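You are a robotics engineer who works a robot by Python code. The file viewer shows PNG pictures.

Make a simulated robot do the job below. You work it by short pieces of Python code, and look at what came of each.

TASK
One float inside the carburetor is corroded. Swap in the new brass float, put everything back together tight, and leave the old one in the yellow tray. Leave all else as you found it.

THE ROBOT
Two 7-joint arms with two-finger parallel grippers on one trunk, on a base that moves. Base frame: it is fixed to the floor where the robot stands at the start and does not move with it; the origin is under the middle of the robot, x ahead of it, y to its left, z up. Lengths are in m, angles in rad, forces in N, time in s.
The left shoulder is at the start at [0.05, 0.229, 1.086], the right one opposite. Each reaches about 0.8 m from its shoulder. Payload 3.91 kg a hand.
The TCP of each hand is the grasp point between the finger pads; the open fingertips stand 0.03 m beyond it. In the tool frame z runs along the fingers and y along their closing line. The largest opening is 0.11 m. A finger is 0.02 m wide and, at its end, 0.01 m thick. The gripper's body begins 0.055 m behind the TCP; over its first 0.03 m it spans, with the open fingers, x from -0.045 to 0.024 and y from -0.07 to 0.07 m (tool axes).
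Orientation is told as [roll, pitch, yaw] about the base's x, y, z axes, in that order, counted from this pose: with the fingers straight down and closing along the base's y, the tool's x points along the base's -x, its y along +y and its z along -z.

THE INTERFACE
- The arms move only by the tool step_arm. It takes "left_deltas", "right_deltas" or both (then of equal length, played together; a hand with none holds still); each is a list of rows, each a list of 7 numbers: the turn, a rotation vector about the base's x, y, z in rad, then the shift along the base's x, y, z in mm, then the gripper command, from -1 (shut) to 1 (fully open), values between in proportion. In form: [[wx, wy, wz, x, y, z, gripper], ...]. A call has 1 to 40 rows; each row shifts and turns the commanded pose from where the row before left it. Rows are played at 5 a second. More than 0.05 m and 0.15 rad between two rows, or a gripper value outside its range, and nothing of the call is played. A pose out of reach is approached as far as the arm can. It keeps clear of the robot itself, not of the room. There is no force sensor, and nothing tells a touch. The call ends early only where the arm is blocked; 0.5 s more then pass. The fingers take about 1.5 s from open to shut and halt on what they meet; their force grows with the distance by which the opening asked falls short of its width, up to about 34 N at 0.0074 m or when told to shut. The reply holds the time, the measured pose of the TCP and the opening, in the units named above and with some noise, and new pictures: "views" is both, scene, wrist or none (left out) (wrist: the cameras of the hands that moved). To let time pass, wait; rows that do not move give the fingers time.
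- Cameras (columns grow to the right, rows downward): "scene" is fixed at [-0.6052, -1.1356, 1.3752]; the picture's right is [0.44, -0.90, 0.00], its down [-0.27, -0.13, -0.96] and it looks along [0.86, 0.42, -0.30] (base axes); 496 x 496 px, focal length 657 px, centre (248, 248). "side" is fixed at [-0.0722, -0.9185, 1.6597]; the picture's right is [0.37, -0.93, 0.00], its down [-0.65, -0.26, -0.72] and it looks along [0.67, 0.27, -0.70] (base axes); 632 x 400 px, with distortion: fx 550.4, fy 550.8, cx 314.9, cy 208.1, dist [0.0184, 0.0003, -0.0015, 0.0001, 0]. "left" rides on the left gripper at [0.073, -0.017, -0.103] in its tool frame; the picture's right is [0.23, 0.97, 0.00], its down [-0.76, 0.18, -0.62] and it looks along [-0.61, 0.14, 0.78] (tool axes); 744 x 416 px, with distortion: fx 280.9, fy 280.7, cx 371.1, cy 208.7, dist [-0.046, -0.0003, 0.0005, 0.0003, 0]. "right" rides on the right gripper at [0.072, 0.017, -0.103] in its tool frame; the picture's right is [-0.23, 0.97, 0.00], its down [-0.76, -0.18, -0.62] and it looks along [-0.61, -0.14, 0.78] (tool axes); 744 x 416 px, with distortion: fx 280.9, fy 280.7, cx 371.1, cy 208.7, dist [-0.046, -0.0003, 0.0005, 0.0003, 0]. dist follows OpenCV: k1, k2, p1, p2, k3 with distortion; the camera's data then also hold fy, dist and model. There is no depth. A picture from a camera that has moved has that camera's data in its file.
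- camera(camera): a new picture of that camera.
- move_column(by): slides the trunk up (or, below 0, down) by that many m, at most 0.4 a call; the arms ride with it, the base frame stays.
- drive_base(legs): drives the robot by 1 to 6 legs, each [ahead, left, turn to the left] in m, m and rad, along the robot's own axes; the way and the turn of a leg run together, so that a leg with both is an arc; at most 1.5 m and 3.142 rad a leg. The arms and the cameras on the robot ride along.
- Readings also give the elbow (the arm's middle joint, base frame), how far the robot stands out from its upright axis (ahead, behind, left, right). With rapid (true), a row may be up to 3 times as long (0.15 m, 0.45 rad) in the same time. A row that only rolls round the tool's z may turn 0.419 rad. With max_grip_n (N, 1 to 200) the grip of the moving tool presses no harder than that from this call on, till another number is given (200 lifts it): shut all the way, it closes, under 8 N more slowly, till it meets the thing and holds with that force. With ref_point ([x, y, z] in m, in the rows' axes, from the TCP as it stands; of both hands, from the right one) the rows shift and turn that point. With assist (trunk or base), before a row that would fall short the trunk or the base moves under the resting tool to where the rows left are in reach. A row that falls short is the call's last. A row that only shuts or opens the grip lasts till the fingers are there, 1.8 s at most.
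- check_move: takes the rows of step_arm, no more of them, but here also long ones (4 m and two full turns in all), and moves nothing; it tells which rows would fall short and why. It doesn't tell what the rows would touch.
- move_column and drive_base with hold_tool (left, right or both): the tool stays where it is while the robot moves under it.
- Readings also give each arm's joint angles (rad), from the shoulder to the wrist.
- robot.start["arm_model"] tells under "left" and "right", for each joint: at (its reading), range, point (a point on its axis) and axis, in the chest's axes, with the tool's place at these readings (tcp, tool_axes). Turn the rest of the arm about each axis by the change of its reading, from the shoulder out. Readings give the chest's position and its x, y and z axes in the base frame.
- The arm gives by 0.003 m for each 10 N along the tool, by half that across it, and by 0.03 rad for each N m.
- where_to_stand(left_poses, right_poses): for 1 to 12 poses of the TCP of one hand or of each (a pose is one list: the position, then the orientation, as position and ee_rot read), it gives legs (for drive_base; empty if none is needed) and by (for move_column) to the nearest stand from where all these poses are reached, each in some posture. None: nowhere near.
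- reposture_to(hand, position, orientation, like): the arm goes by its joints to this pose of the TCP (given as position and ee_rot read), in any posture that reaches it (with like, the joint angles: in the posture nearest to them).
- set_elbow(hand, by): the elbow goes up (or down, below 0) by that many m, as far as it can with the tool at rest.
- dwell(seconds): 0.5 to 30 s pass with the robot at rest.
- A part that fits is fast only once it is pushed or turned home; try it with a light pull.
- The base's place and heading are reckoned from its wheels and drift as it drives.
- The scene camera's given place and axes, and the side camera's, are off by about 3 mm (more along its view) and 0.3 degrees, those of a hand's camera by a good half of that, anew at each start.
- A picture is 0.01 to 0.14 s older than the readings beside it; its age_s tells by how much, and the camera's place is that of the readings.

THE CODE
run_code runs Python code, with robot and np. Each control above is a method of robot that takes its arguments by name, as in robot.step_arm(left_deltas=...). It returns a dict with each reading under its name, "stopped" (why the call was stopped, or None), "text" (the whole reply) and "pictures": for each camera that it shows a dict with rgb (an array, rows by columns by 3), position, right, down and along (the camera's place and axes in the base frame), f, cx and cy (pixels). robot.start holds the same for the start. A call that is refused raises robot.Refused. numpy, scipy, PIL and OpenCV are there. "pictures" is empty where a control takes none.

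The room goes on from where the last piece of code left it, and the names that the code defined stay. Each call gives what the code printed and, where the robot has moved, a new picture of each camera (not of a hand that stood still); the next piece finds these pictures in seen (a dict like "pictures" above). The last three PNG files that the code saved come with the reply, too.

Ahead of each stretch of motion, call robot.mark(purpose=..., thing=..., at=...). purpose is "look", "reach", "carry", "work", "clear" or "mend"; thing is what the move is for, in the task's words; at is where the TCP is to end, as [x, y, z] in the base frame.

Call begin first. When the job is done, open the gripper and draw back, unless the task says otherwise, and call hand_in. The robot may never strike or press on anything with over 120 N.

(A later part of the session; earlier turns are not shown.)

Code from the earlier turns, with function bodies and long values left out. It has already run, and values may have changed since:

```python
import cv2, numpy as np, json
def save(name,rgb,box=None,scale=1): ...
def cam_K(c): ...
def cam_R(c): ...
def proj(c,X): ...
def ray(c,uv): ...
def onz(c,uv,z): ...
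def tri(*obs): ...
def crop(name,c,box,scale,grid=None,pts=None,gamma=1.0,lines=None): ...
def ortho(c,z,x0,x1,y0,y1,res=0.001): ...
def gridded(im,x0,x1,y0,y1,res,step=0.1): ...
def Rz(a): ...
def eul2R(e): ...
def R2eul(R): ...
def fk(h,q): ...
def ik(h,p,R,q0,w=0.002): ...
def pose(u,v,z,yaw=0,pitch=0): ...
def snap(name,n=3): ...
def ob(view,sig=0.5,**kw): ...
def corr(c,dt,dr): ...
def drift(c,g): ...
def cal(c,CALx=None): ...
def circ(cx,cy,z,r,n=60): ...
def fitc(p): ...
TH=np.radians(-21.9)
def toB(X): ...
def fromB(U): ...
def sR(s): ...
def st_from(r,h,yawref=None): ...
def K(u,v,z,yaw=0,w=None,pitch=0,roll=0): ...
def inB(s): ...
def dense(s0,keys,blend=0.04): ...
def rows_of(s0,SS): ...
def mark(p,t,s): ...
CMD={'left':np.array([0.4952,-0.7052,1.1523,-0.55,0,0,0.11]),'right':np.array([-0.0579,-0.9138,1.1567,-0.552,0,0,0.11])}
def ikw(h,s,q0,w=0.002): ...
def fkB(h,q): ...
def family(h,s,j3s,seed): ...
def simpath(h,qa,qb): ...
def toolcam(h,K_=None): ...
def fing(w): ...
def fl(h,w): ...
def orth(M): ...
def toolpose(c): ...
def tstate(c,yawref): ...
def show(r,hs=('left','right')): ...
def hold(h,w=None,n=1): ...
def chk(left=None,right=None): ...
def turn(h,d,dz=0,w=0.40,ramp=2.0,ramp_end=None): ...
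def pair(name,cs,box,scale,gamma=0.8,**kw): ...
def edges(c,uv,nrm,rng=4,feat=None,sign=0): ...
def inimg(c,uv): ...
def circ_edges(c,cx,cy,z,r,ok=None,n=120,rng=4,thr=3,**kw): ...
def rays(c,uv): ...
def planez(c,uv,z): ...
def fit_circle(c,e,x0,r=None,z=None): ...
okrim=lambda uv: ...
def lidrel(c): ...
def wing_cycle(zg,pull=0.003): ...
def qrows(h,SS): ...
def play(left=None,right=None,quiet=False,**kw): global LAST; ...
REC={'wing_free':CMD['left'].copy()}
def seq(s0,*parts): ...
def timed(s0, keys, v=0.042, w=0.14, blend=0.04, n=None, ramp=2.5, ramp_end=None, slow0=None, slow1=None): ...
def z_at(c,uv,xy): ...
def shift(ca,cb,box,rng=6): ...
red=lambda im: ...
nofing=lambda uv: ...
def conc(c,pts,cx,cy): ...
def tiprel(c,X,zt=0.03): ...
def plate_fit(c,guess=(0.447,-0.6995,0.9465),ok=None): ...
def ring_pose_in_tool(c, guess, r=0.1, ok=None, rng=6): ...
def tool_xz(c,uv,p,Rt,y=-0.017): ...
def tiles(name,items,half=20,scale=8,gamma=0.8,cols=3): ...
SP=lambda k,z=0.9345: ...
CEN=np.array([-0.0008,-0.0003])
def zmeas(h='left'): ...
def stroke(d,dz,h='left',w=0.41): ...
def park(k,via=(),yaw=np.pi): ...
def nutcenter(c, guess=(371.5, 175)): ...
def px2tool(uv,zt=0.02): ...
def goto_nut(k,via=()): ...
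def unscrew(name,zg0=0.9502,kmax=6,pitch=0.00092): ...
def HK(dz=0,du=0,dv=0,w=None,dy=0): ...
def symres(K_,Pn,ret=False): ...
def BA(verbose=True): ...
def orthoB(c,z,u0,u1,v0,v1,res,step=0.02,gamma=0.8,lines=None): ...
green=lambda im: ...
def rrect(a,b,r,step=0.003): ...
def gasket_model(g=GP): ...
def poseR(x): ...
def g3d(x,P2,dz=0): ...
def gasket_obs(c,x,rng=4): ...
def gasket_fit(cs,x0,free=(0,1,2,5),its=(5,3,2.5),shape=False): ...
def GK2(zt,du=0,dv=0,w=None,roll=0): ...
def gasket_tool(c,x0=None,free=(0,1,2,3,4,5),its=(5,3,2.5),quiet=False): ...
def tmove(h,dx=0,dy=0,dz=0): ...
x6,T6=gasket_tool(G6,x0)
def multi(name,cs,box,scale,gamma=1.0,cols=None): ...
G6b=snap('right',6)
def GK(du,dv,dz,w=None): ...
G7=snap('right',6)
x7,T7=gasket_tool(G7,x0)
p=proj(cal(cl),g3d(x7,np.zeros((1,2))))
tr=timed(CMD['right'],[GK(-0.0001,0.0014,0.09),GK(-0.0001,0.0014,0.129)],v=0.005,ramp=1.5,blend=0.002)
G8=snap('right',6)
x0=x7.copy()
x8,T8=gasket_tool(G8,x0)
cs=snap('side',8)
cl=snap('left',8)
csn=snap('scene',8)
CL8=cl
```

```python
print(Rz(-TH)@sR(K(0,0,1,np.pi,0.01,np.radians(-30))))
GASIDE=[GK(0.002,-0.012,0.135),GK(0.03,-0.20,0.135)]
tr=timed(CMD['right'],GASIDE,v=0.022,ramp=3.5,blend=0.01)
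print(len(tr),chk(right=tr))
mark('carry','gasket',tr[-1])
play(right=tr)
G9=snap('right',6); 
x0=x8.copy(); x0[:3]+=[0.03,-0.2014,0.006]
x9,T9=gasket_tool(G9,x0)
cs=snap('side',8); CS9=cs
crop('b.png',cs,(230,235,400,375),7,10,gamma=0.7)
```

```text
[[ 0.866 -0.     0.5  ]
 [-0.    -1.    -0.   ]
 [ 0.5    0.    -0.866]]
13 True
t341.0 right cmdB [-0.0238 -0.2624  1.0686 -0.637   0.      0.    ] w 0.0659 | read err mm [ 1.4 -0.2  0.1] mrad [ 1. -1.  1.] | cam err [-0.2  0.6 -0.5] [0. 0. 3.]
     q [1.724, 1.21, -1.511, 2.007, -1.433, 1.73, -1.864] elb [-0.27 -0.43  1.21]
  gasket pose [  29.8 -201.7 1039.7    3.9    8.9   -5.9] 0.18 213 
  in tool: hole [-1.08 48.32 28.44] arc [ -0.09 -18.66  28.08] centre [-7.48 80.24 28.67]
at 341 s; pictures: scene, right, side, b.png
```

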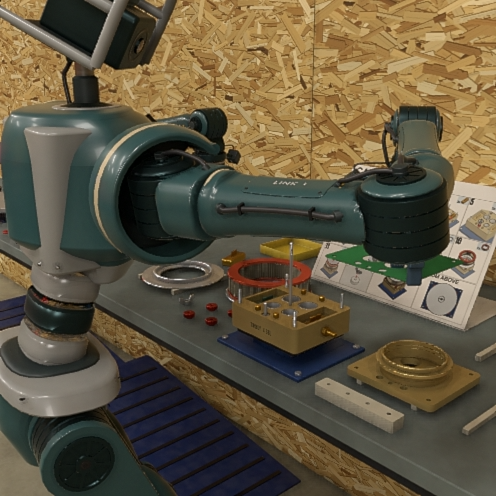

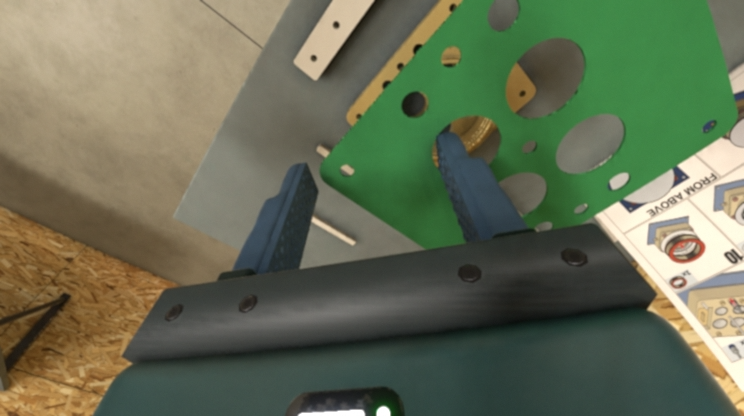

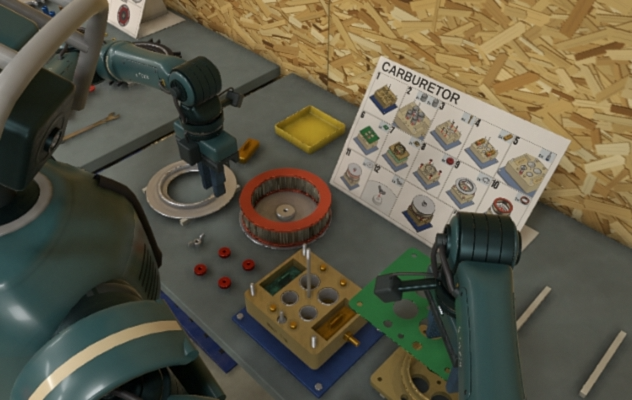

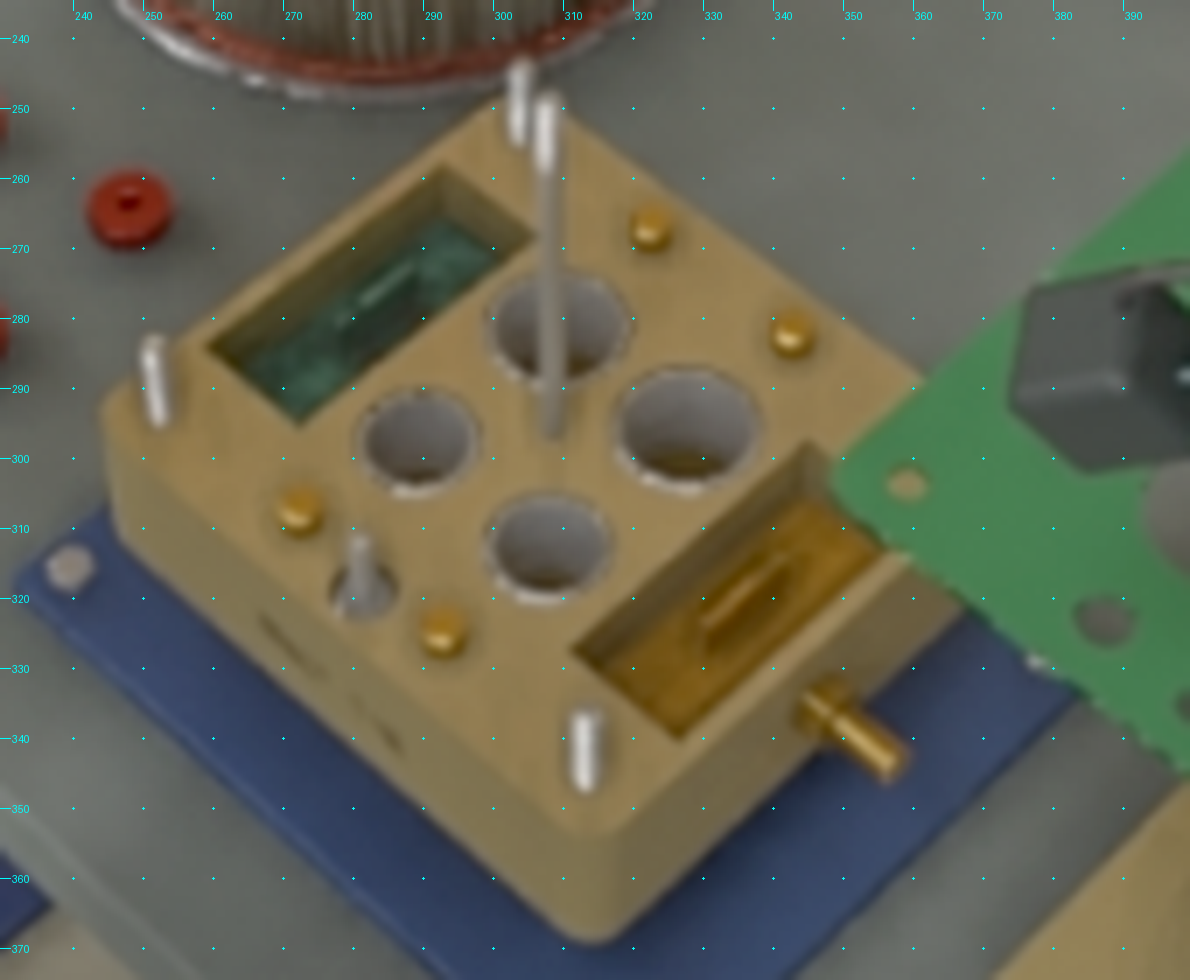

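```python
PF=np.radians(-30)
def FK(u,v,z,yaw=0,w=None,pitch=PF,roll=0):
    # pose by the middle of the fingertips (bench coords); yaw counted from pi
    s=K(u,v,z,np.pi+yaw,w,pitch,roll); s[:3]-=sR(s)[:,2]*0.0295; return s
pre=FK(-0.001,0.0624,0.932,w=0.010)
mid=FK(-0.001,0.11,0.965,w=0.010)
tr=timed(CMD['left'],[mid,pre],v=0.03,w=0.09,blend=0.03,slow1=(0.005,0.005))
print(len(tr),chk(left=tr))
# clearance of housing's front lower edge to the stud along the way
for s in tr:
    R=Rz(-TH)@sR(s); p=toB(s[:3]); st=np.array([[CEN[0],CEN[1],z] for z in np.linspace(0.91,1.0276,30)]); t=(st-p)@R
    t=t[t[:,2]<-0.05]
    if len(t): print(inB(s).round(3),'stud in tool x',t[:,0].min().round(3),'y',t[:,1].min().round(3))
mark('reach','corroded float',FK(-0.001,0.0624,0.8985))
```

```text
12 True
[-0.016  0.064  0.959  3.142 -0.524  0.     0.01 ] stud in tool x 0.047 y 0.065
[-0.016  0.062  0.958  3.142 -0.524  0.     0.01 ] stud in tool x 0.048 y 0.063
at 341 s; pictures: scene, side
```

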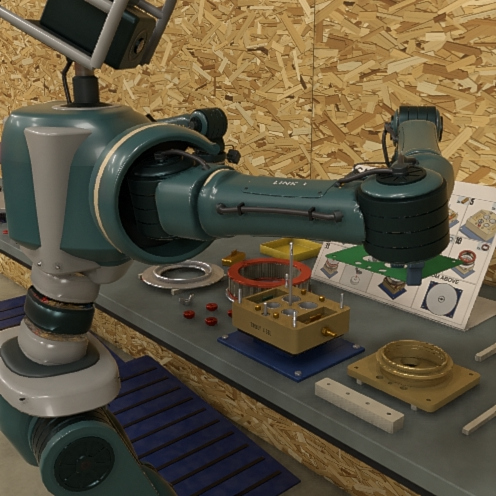

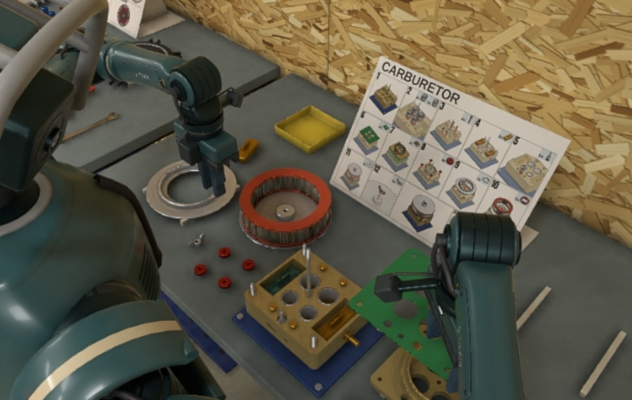

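```python
csn=snap('scene',8)
crop('a.png',csn,(200,225,330,285),10,10,gamma=0.8)
A=orthoB(cal(CS9),0.845,0.18,0.52,0.28,0.54,0.0004,0.02,0.8); A.save('b.png')
crop('c.png',CS9,(215,95,365,185),9,10,gamma=0.8)
full=np.array([mid,pre,FK(-0.001,0.0624,0.8985,w=0.01),FK(-0.001,0.0624,0.96,w=0.01),FK(0.1,0.2,0.97,w=0.01),FK(0.3,0.35,0.95,w=0.01),FK(0.40,0.40,0.90,w=0.01),FK(0.40,0.40,0.853,w=0.01),FK(0.36,0.42,0.90,w=0.01),FK(0.245,0.447,0.89,0.37,w=0.01),FK(0.245,0.447,0.85,0.37,w=0.01)])
print(chk(left=full))
```

```text
True
at 341 s; pictures: scene, side, a.png, b.png, c.png
```

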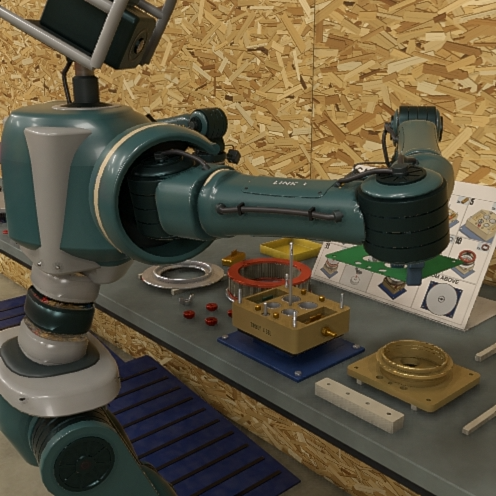

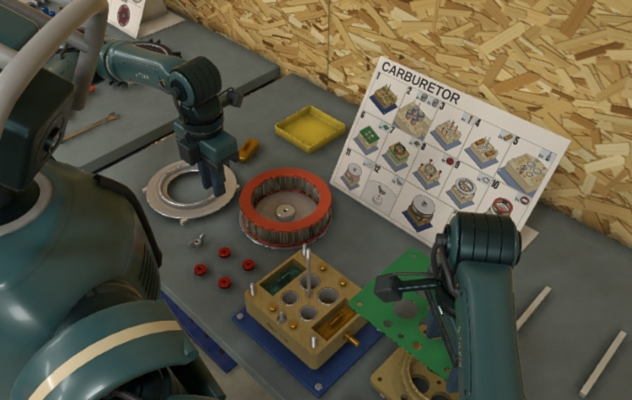

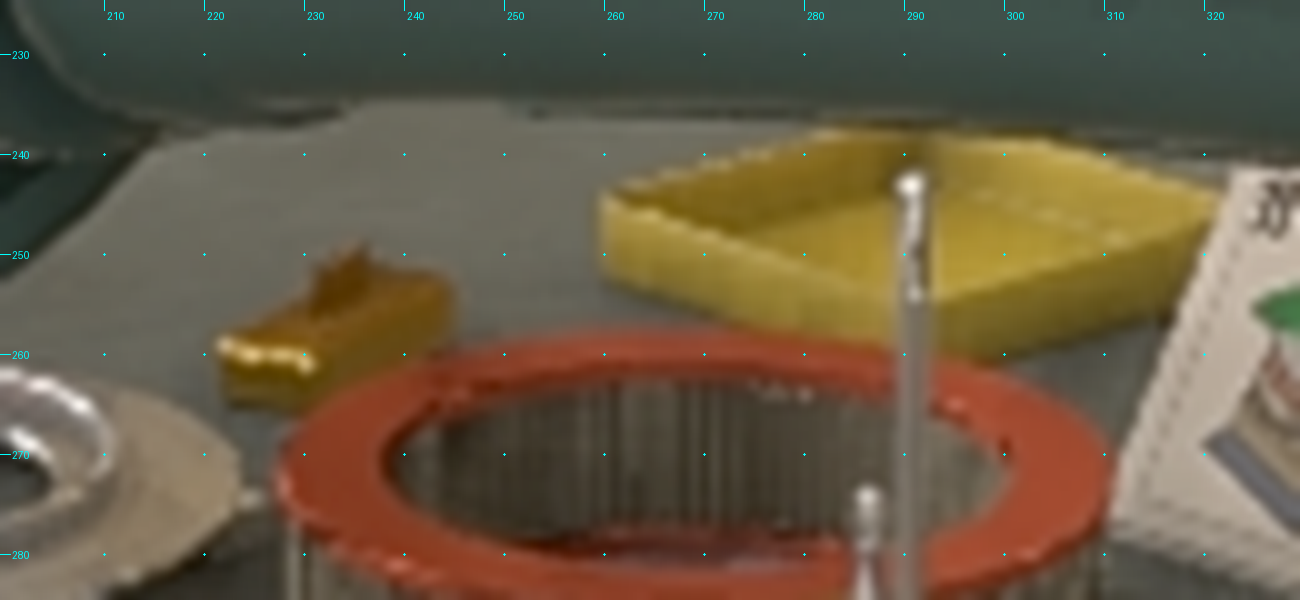

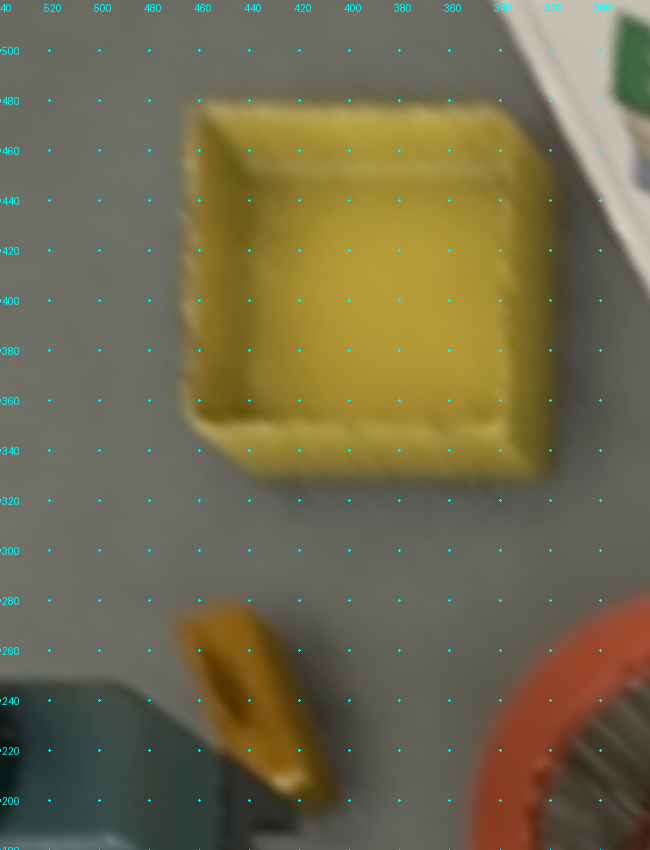

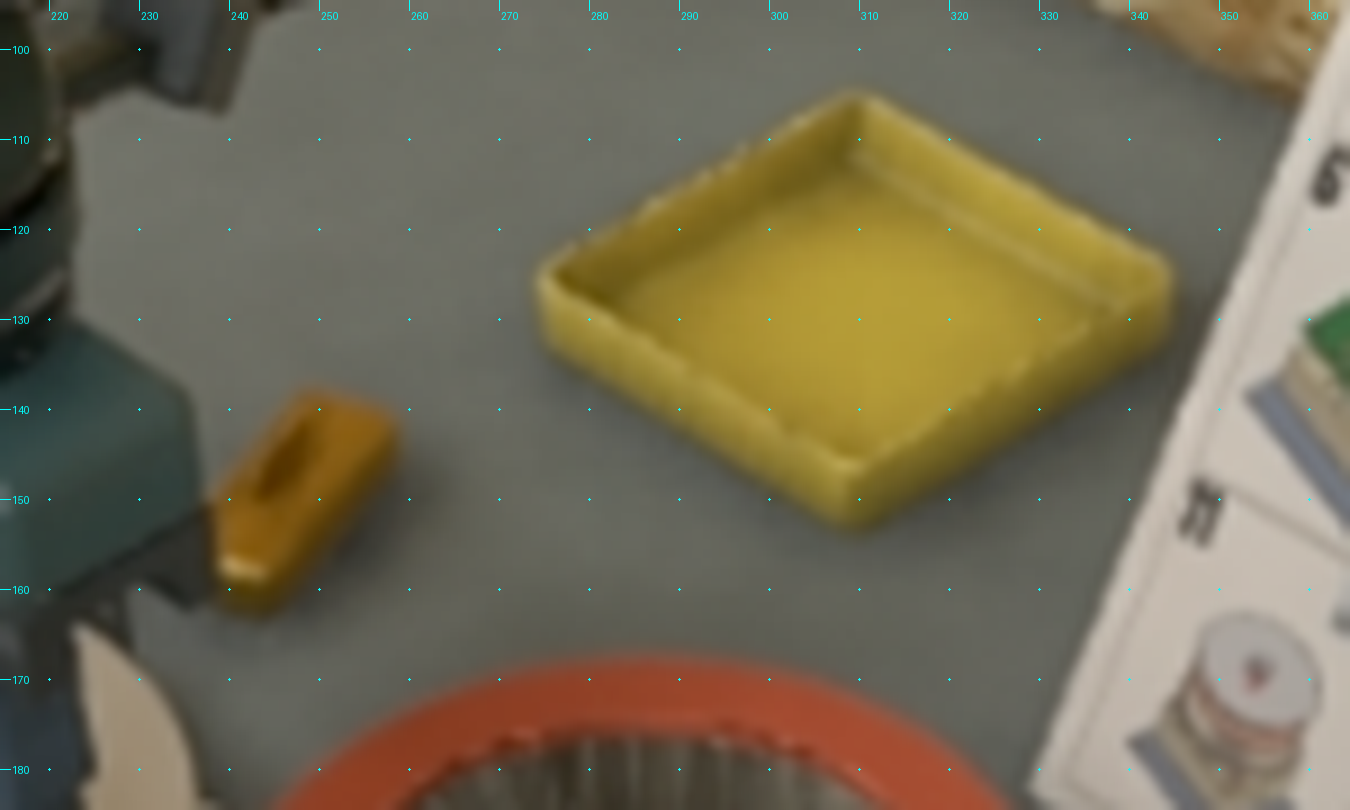

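```python
Ga=snap('right',8); xa,Ta=gasket_tool(Ga,x9)
mark('reach','corroded float',FK(-0.001,0.0624,0.8985))
play(left=tr)
F1=snap('left',8)
Gb=snap('right',8); xb,Tb=gasket_tool(Gb,x9)
crop('a.png',F1,(220,40,560,260),4,20,gamma=0.6)
orthoB(cal(F1),0.906,-0.07,0.07,0.0,0.11,0.00015,0.01,0.6).save('b.png')
```

```text
gasket pose [  29.8 -201.7 1039.7    4.1    8.9   -5.9] 0.18 213 
  in tool: hole [-1.08 48.31 28.45] arc [ -0.1  -18.66  28.1 ] centre [-7.49 80.23 28.67]
t343.9 left cmdB [-0.0158  0.0624  0.9575  3.1416 -0.5236  0.    ] w 0.0104 | read err mm [-0.3  0.1 -1.2] mrad [4. 3. 2.] | cam err [-0.9  0.   0.7] [4. 2. 1.]
     q [1.527, 0.206, -1.791, 2.18, -2.169, 1.707, 2.171] elb [0.04 0.32 1.17]
  gasket pose [  29.6 -201.7 1039.4    2.8    8.8   -6.9] 0.16 213 
  in tool: hole [-1.08 48.32 28.45] arc [ -0.09 -18.65  28.09] centre [-7.49 80.24 28.67]
at 344 s; pictures: scene, left, side, a.png, b.png
```

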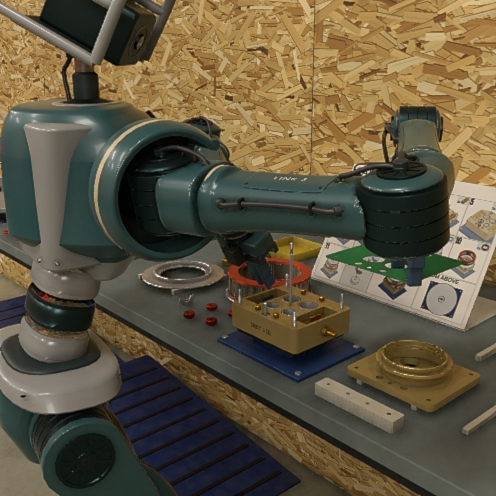

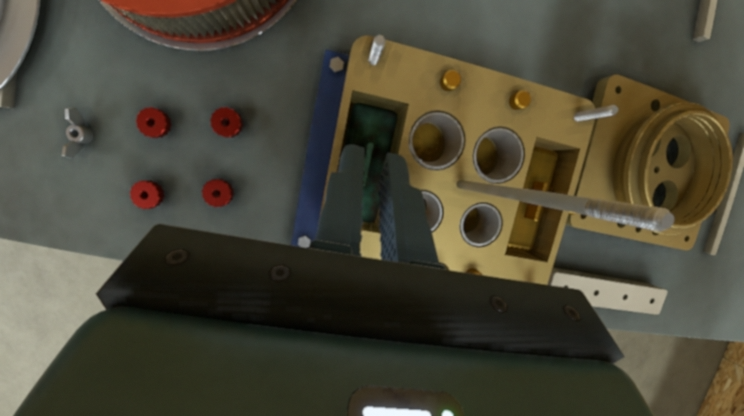

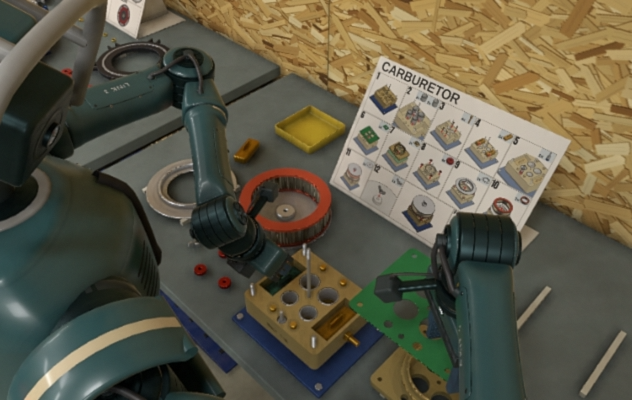

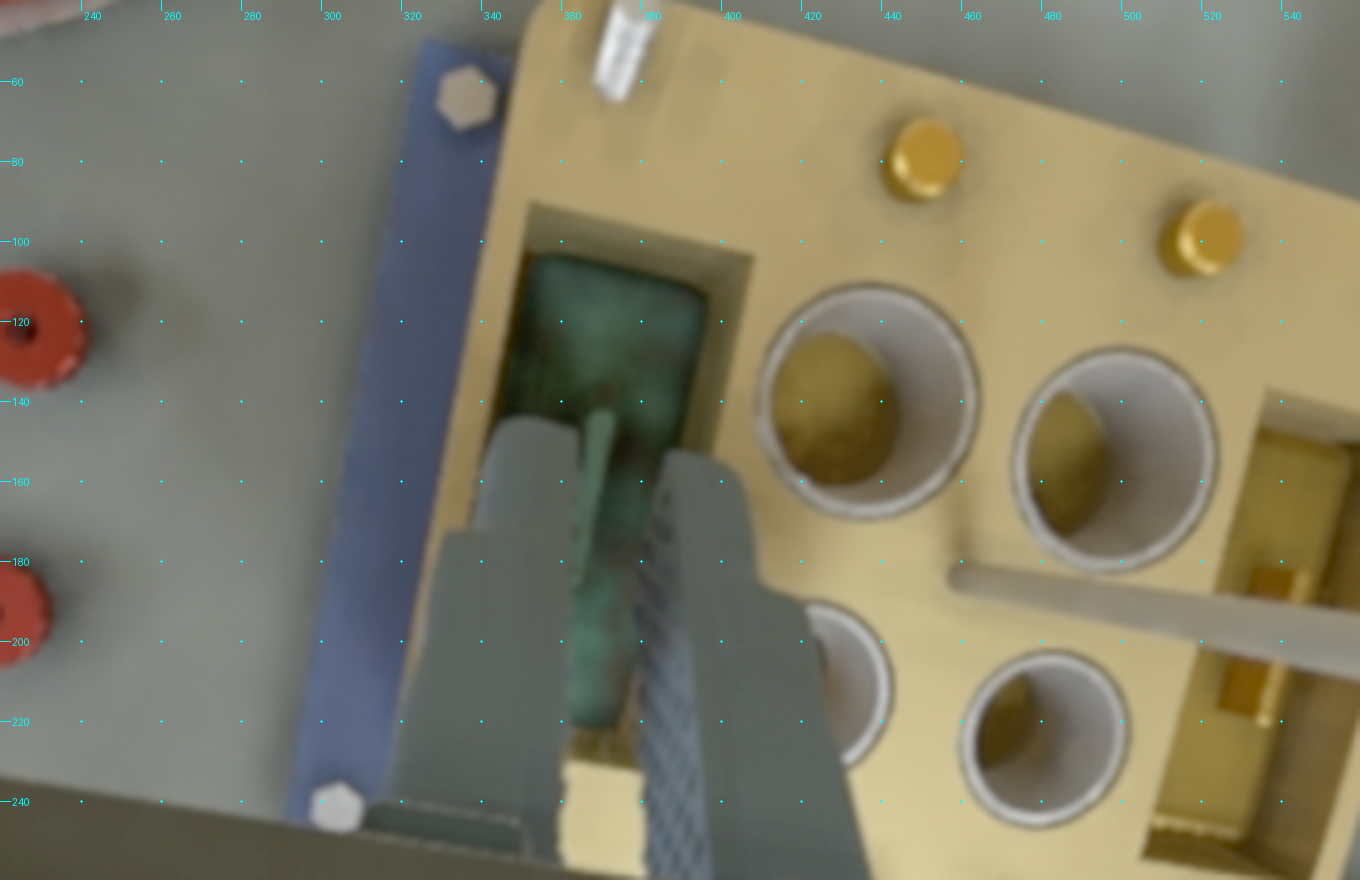

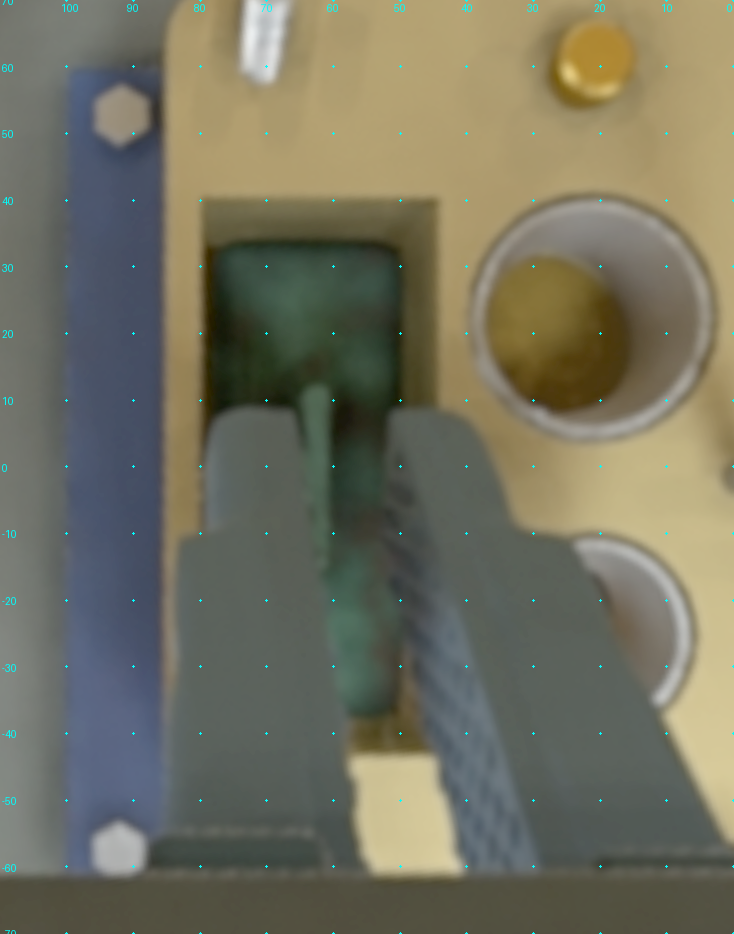

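```python
orthoB(cal(F1),0.906,-0.05,0.05,-0.09,-0.03,0.0001,0.005,0.6).save('a.png')
orthoB(cal(CL8),0.906,-0.05,0.05,0.04,0.09,0.0001,0.005,0.5).save('b.png')
print(toB(cal(F1)['position']),toB(cal(CL8)['position']),toB(cal(CS9)['position']))
orthoB(cal(CS9),0.906,-0.06,0.06,-0.09,0.09,0.00015,0.005,0.6).save('c.png')
```

```text
[-0.0044  0.0794  1.0831] [0.0722 0.2532 1.1318] [-0.3991 -0.3963  1.6617]
at 344 s; pictures: a.png, b.png, c.png
```

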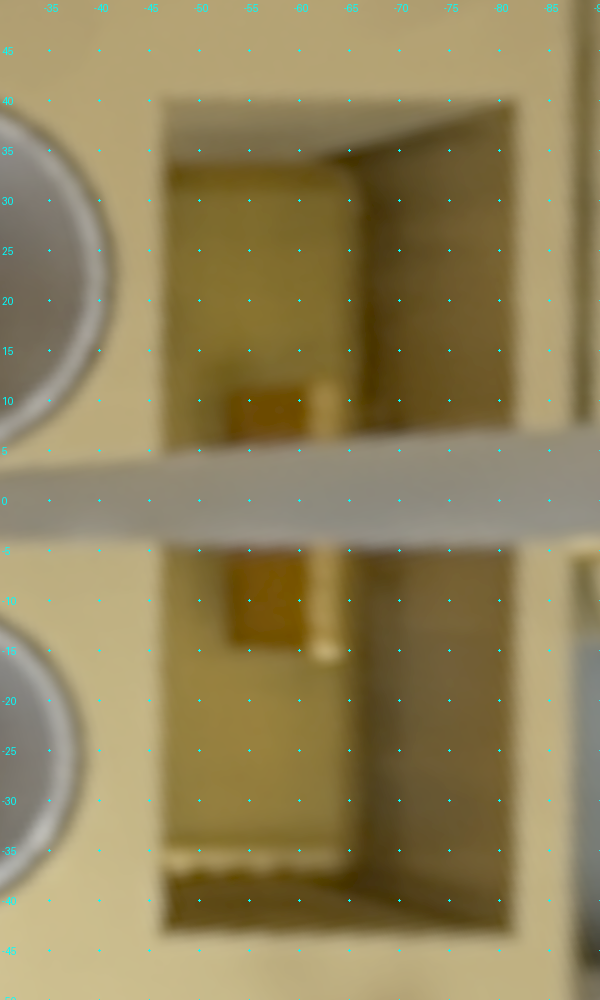

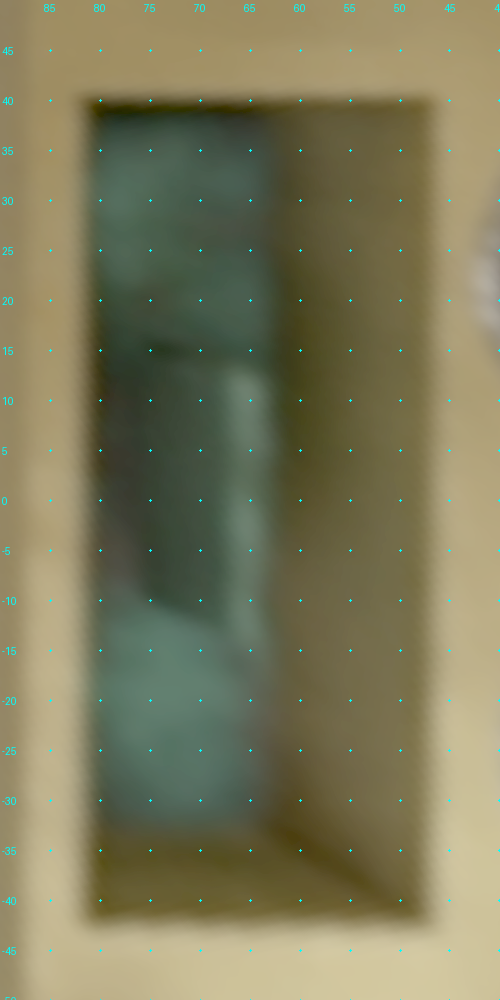

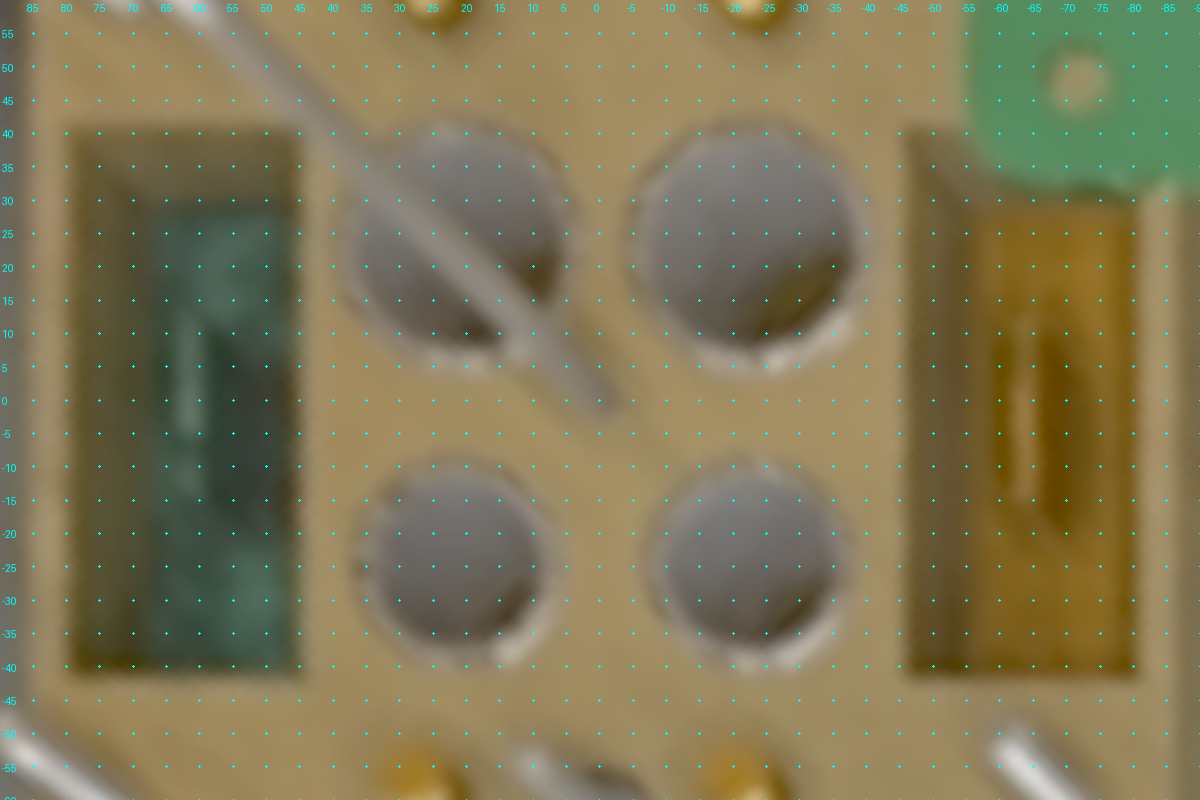

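```python
gr=FK(0.003,0.0623,0.9002,w=0.010)
tr=timed(CMD['left'],[gr],v=0.009,slow1=(0.006,0.003))
print(len(tr))
play(left=tr)
F2=snap('left',6)
play(left=hold('left',0.0),max_grip_n=20)
F3=snap('left',6)
REC['float_home']=CMD['left'].copy()
multi('a.png',[F2,F3],(300,50,460,260),4,0.6)
```

```text
7
t345.6 left cmdB [-0.0118  0.0623  0.9257  3.1416 -0.5236  0.    ] w 0.0104 | read err mm [ 0.6 -0.2 -0.6] mrad [4. 3. 3.] | cam err [-0.1  0.4 -1.1] [3. 2. 2.]
     q [1.471, 0.202, -1.859, 2.138, -2.257, 1.66, 2.173] elb [0.04 0.32 1.15]
t346.4 left cmdB [-0.0118  0.0623  0.9257  3.1416 -0.5236  0.    ] w 0.0018 | read err mm [ 0.6 -0.2 -0.6] mrad [4. 3. 3.] | cam err [-0.   0.4 -1.1] [3. 1. 2.]
     q [1.471, 0.202, -1.859, 2.138, -2.257, 1.66, 2.173] elb [0.04 0.32 1.15]
at 346 s; pictures: scene, left, side, a.png
```

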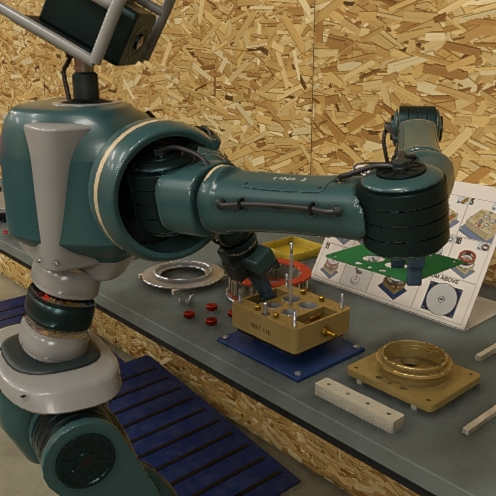

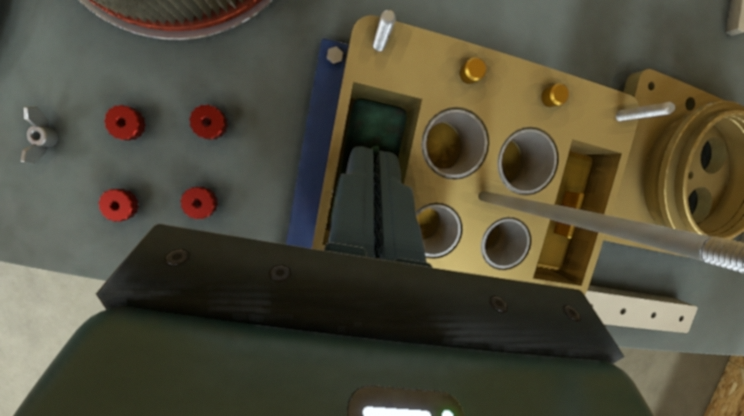

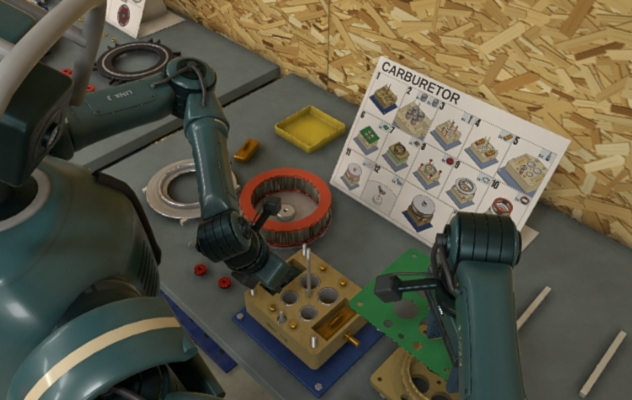

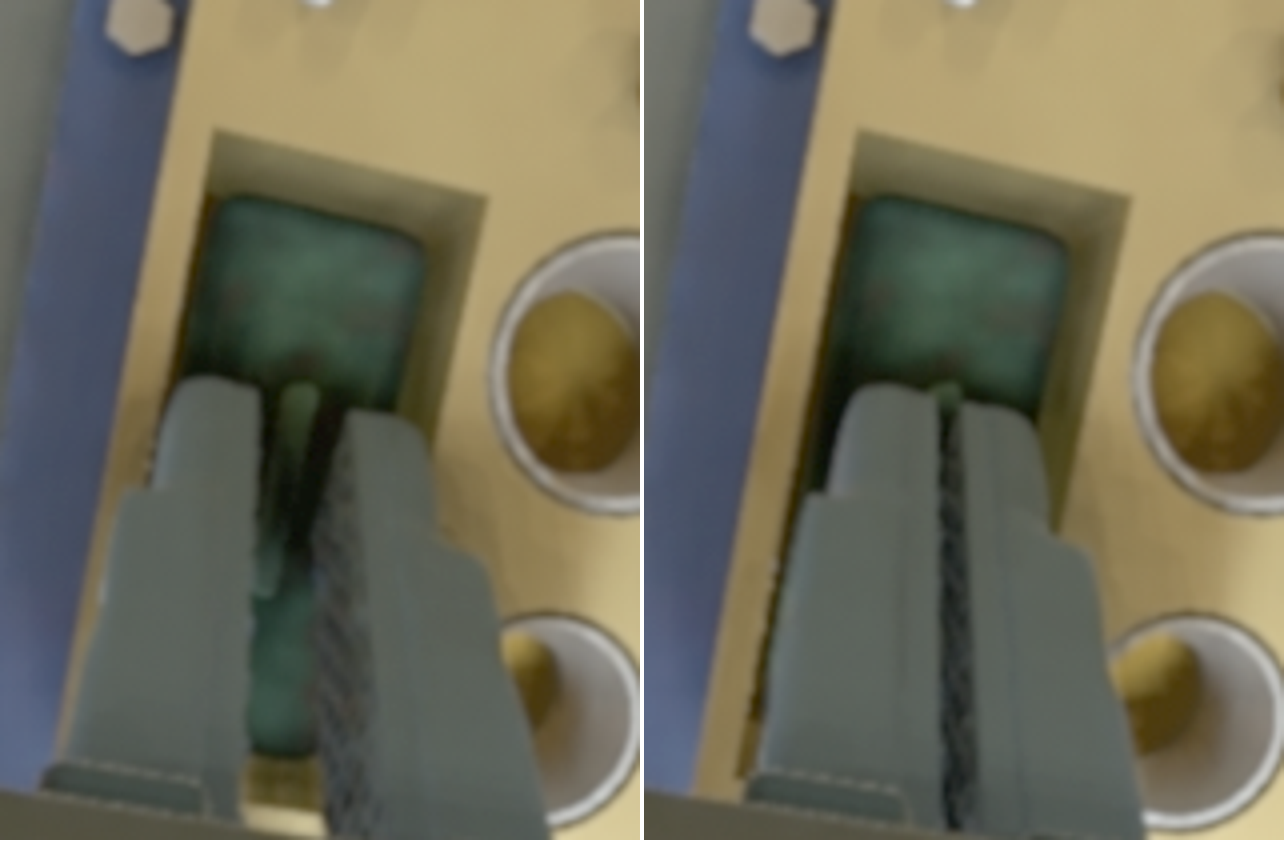

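```python
mark('carry','corroded float',FK(0.412,0.401,0.848))
up=FK(0.003,0.0623,0.945)
tr=timed(CMD['left'],[up],v=0.012,slow0=(0.008,0.003),ramp_end=1.5)
print(len(tr))
play(left=tr)
F4=snap('left',6); cs=snap('side',4); csn=snap('scene',4)
multi('a.png',[F3,F4],(300,50,460,260),4,0.6)
crop('b.png',cs,(230,215,350,335),7,10,gamma=0.7)
crop('c.png',csn,(215,235,335,335),8,10,gamma=0.7)
```

```text
8
t348.5 left cmdB [-0.0118  0.0623  0.9705  3.1416 -0.5236  0.    ] w 0.0019 | read err mm [0.7 0.6 0.1] mrad [4. 3. 3.] | cam err [-0.3  1.2 -0.6] [6. 1. 2.]
     q [1.539, 0.218, -1.752, 2.18, -2.142, 1.721, 2.145] elb [0.04 0.32 1.18]
at 348 s; pictures: scene, left, side, a.png, b.png, c.png
```

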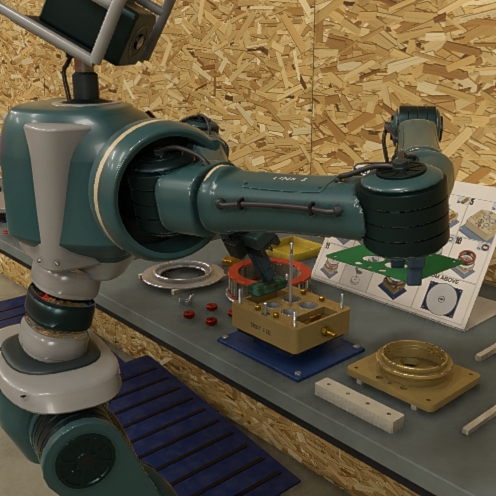

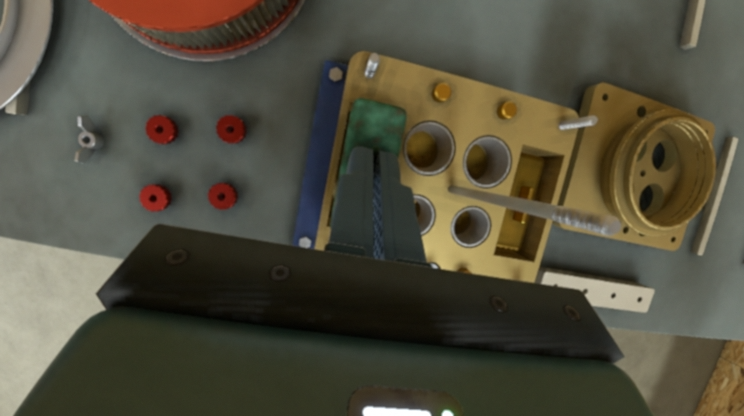

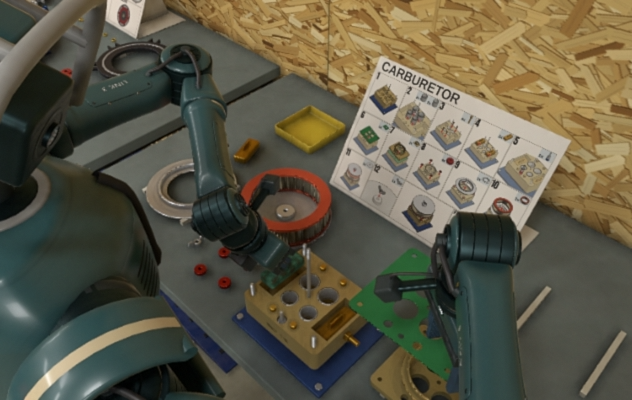

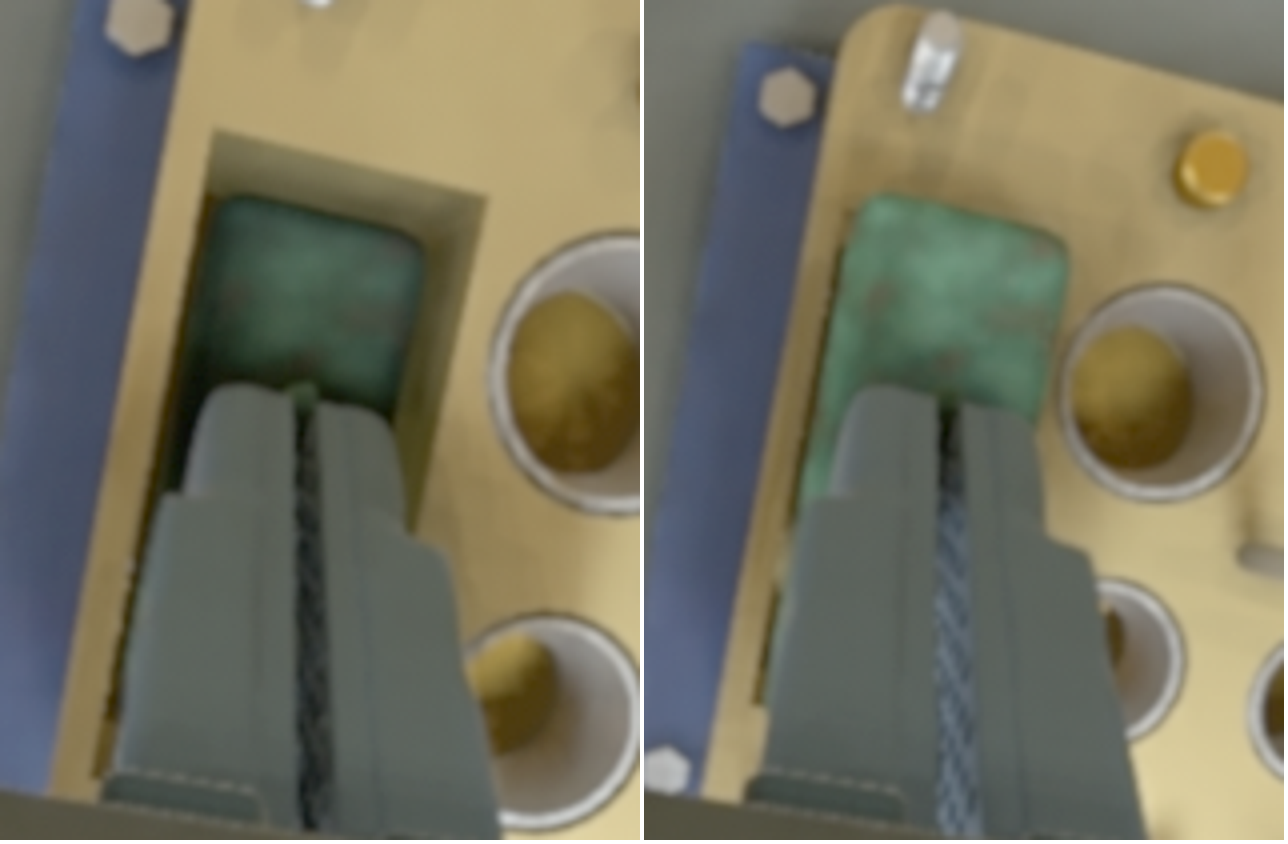

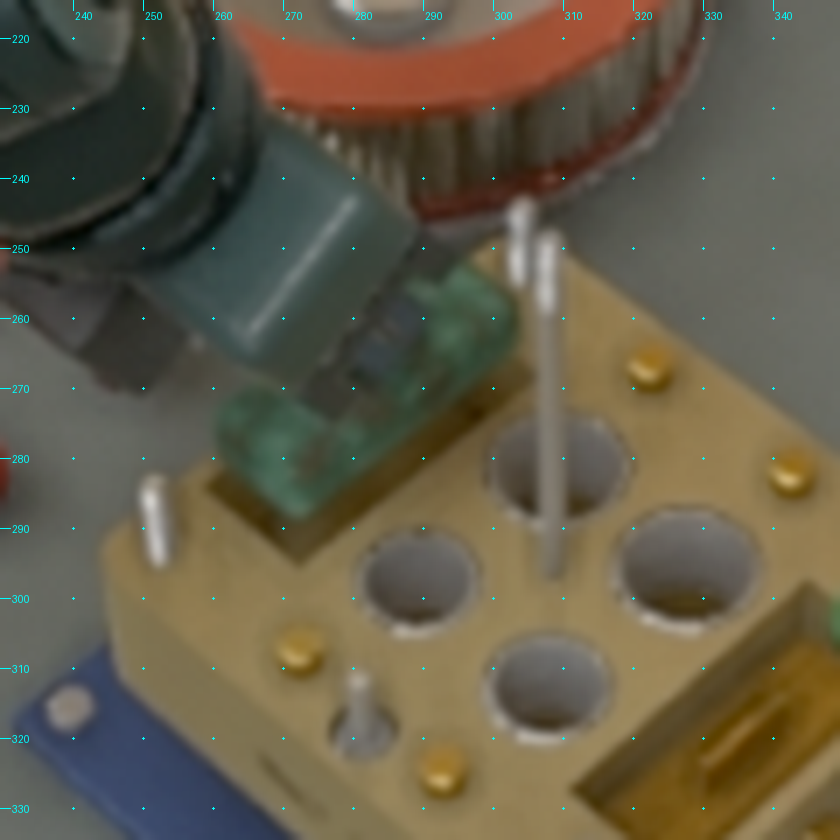

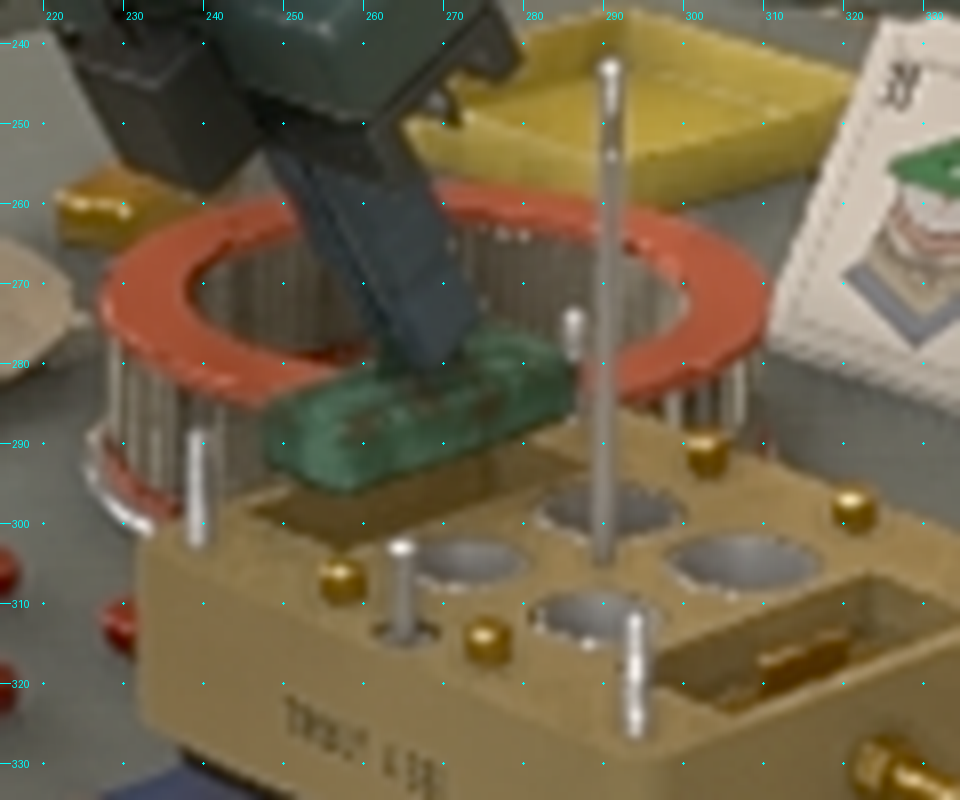

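```python
keys=[FK(0.003,0.066,0.972),FK(0.10,0.20,0.975),FK(0.30,0.375,0.93),FK(0.412,0.401,0.895),FK(0.412,0.401,0.872)]
tr=timed(CMD['left'],keys,v=0.04,blend=0.03,slow1=(0.004,0.006))
print(len(tr),chk(left=tr))
play(left=tr)
F5=snap('left',6); cs=snap('side',4); csn=snap('scene',4)
orthoB(cal(F5),0.845,0.32,0.50,0.31,0.49,0.0002,0.01,0.8).save('a.png')
crop('b.png',cs,(215,75,365,185),7,10,gamma=0.7)
gasket_tool(snap('right',4),x9);
```

```text
19 True
t352.6 left cmdB [ 0.3972  0.401   0.8975  3.1416 -0.5236  0.    ] w 0.0019 | read err mm [ 0.4 -0.1 -0.7] mrad [4. 3. 2.] | cam err [-0.   0.7  0.3] [2. 1. 1.]
     q [1.36, 0.583, -1.658, 0.6, -1.632, 0.799, 0.253] elb [0.01 0.44 1.14]
  gasket pose [  29.7 -201.6 1039.8    2.6    8.3   -7. ] 0.16 213 
  in tool: hole [-1.07 48.32 28.44] arc [ -0.08 -18.65  28.07] centre [-7.48 80.24 28.67]
at 353 s; pictures: scene, left, side, a.png, b.png
```

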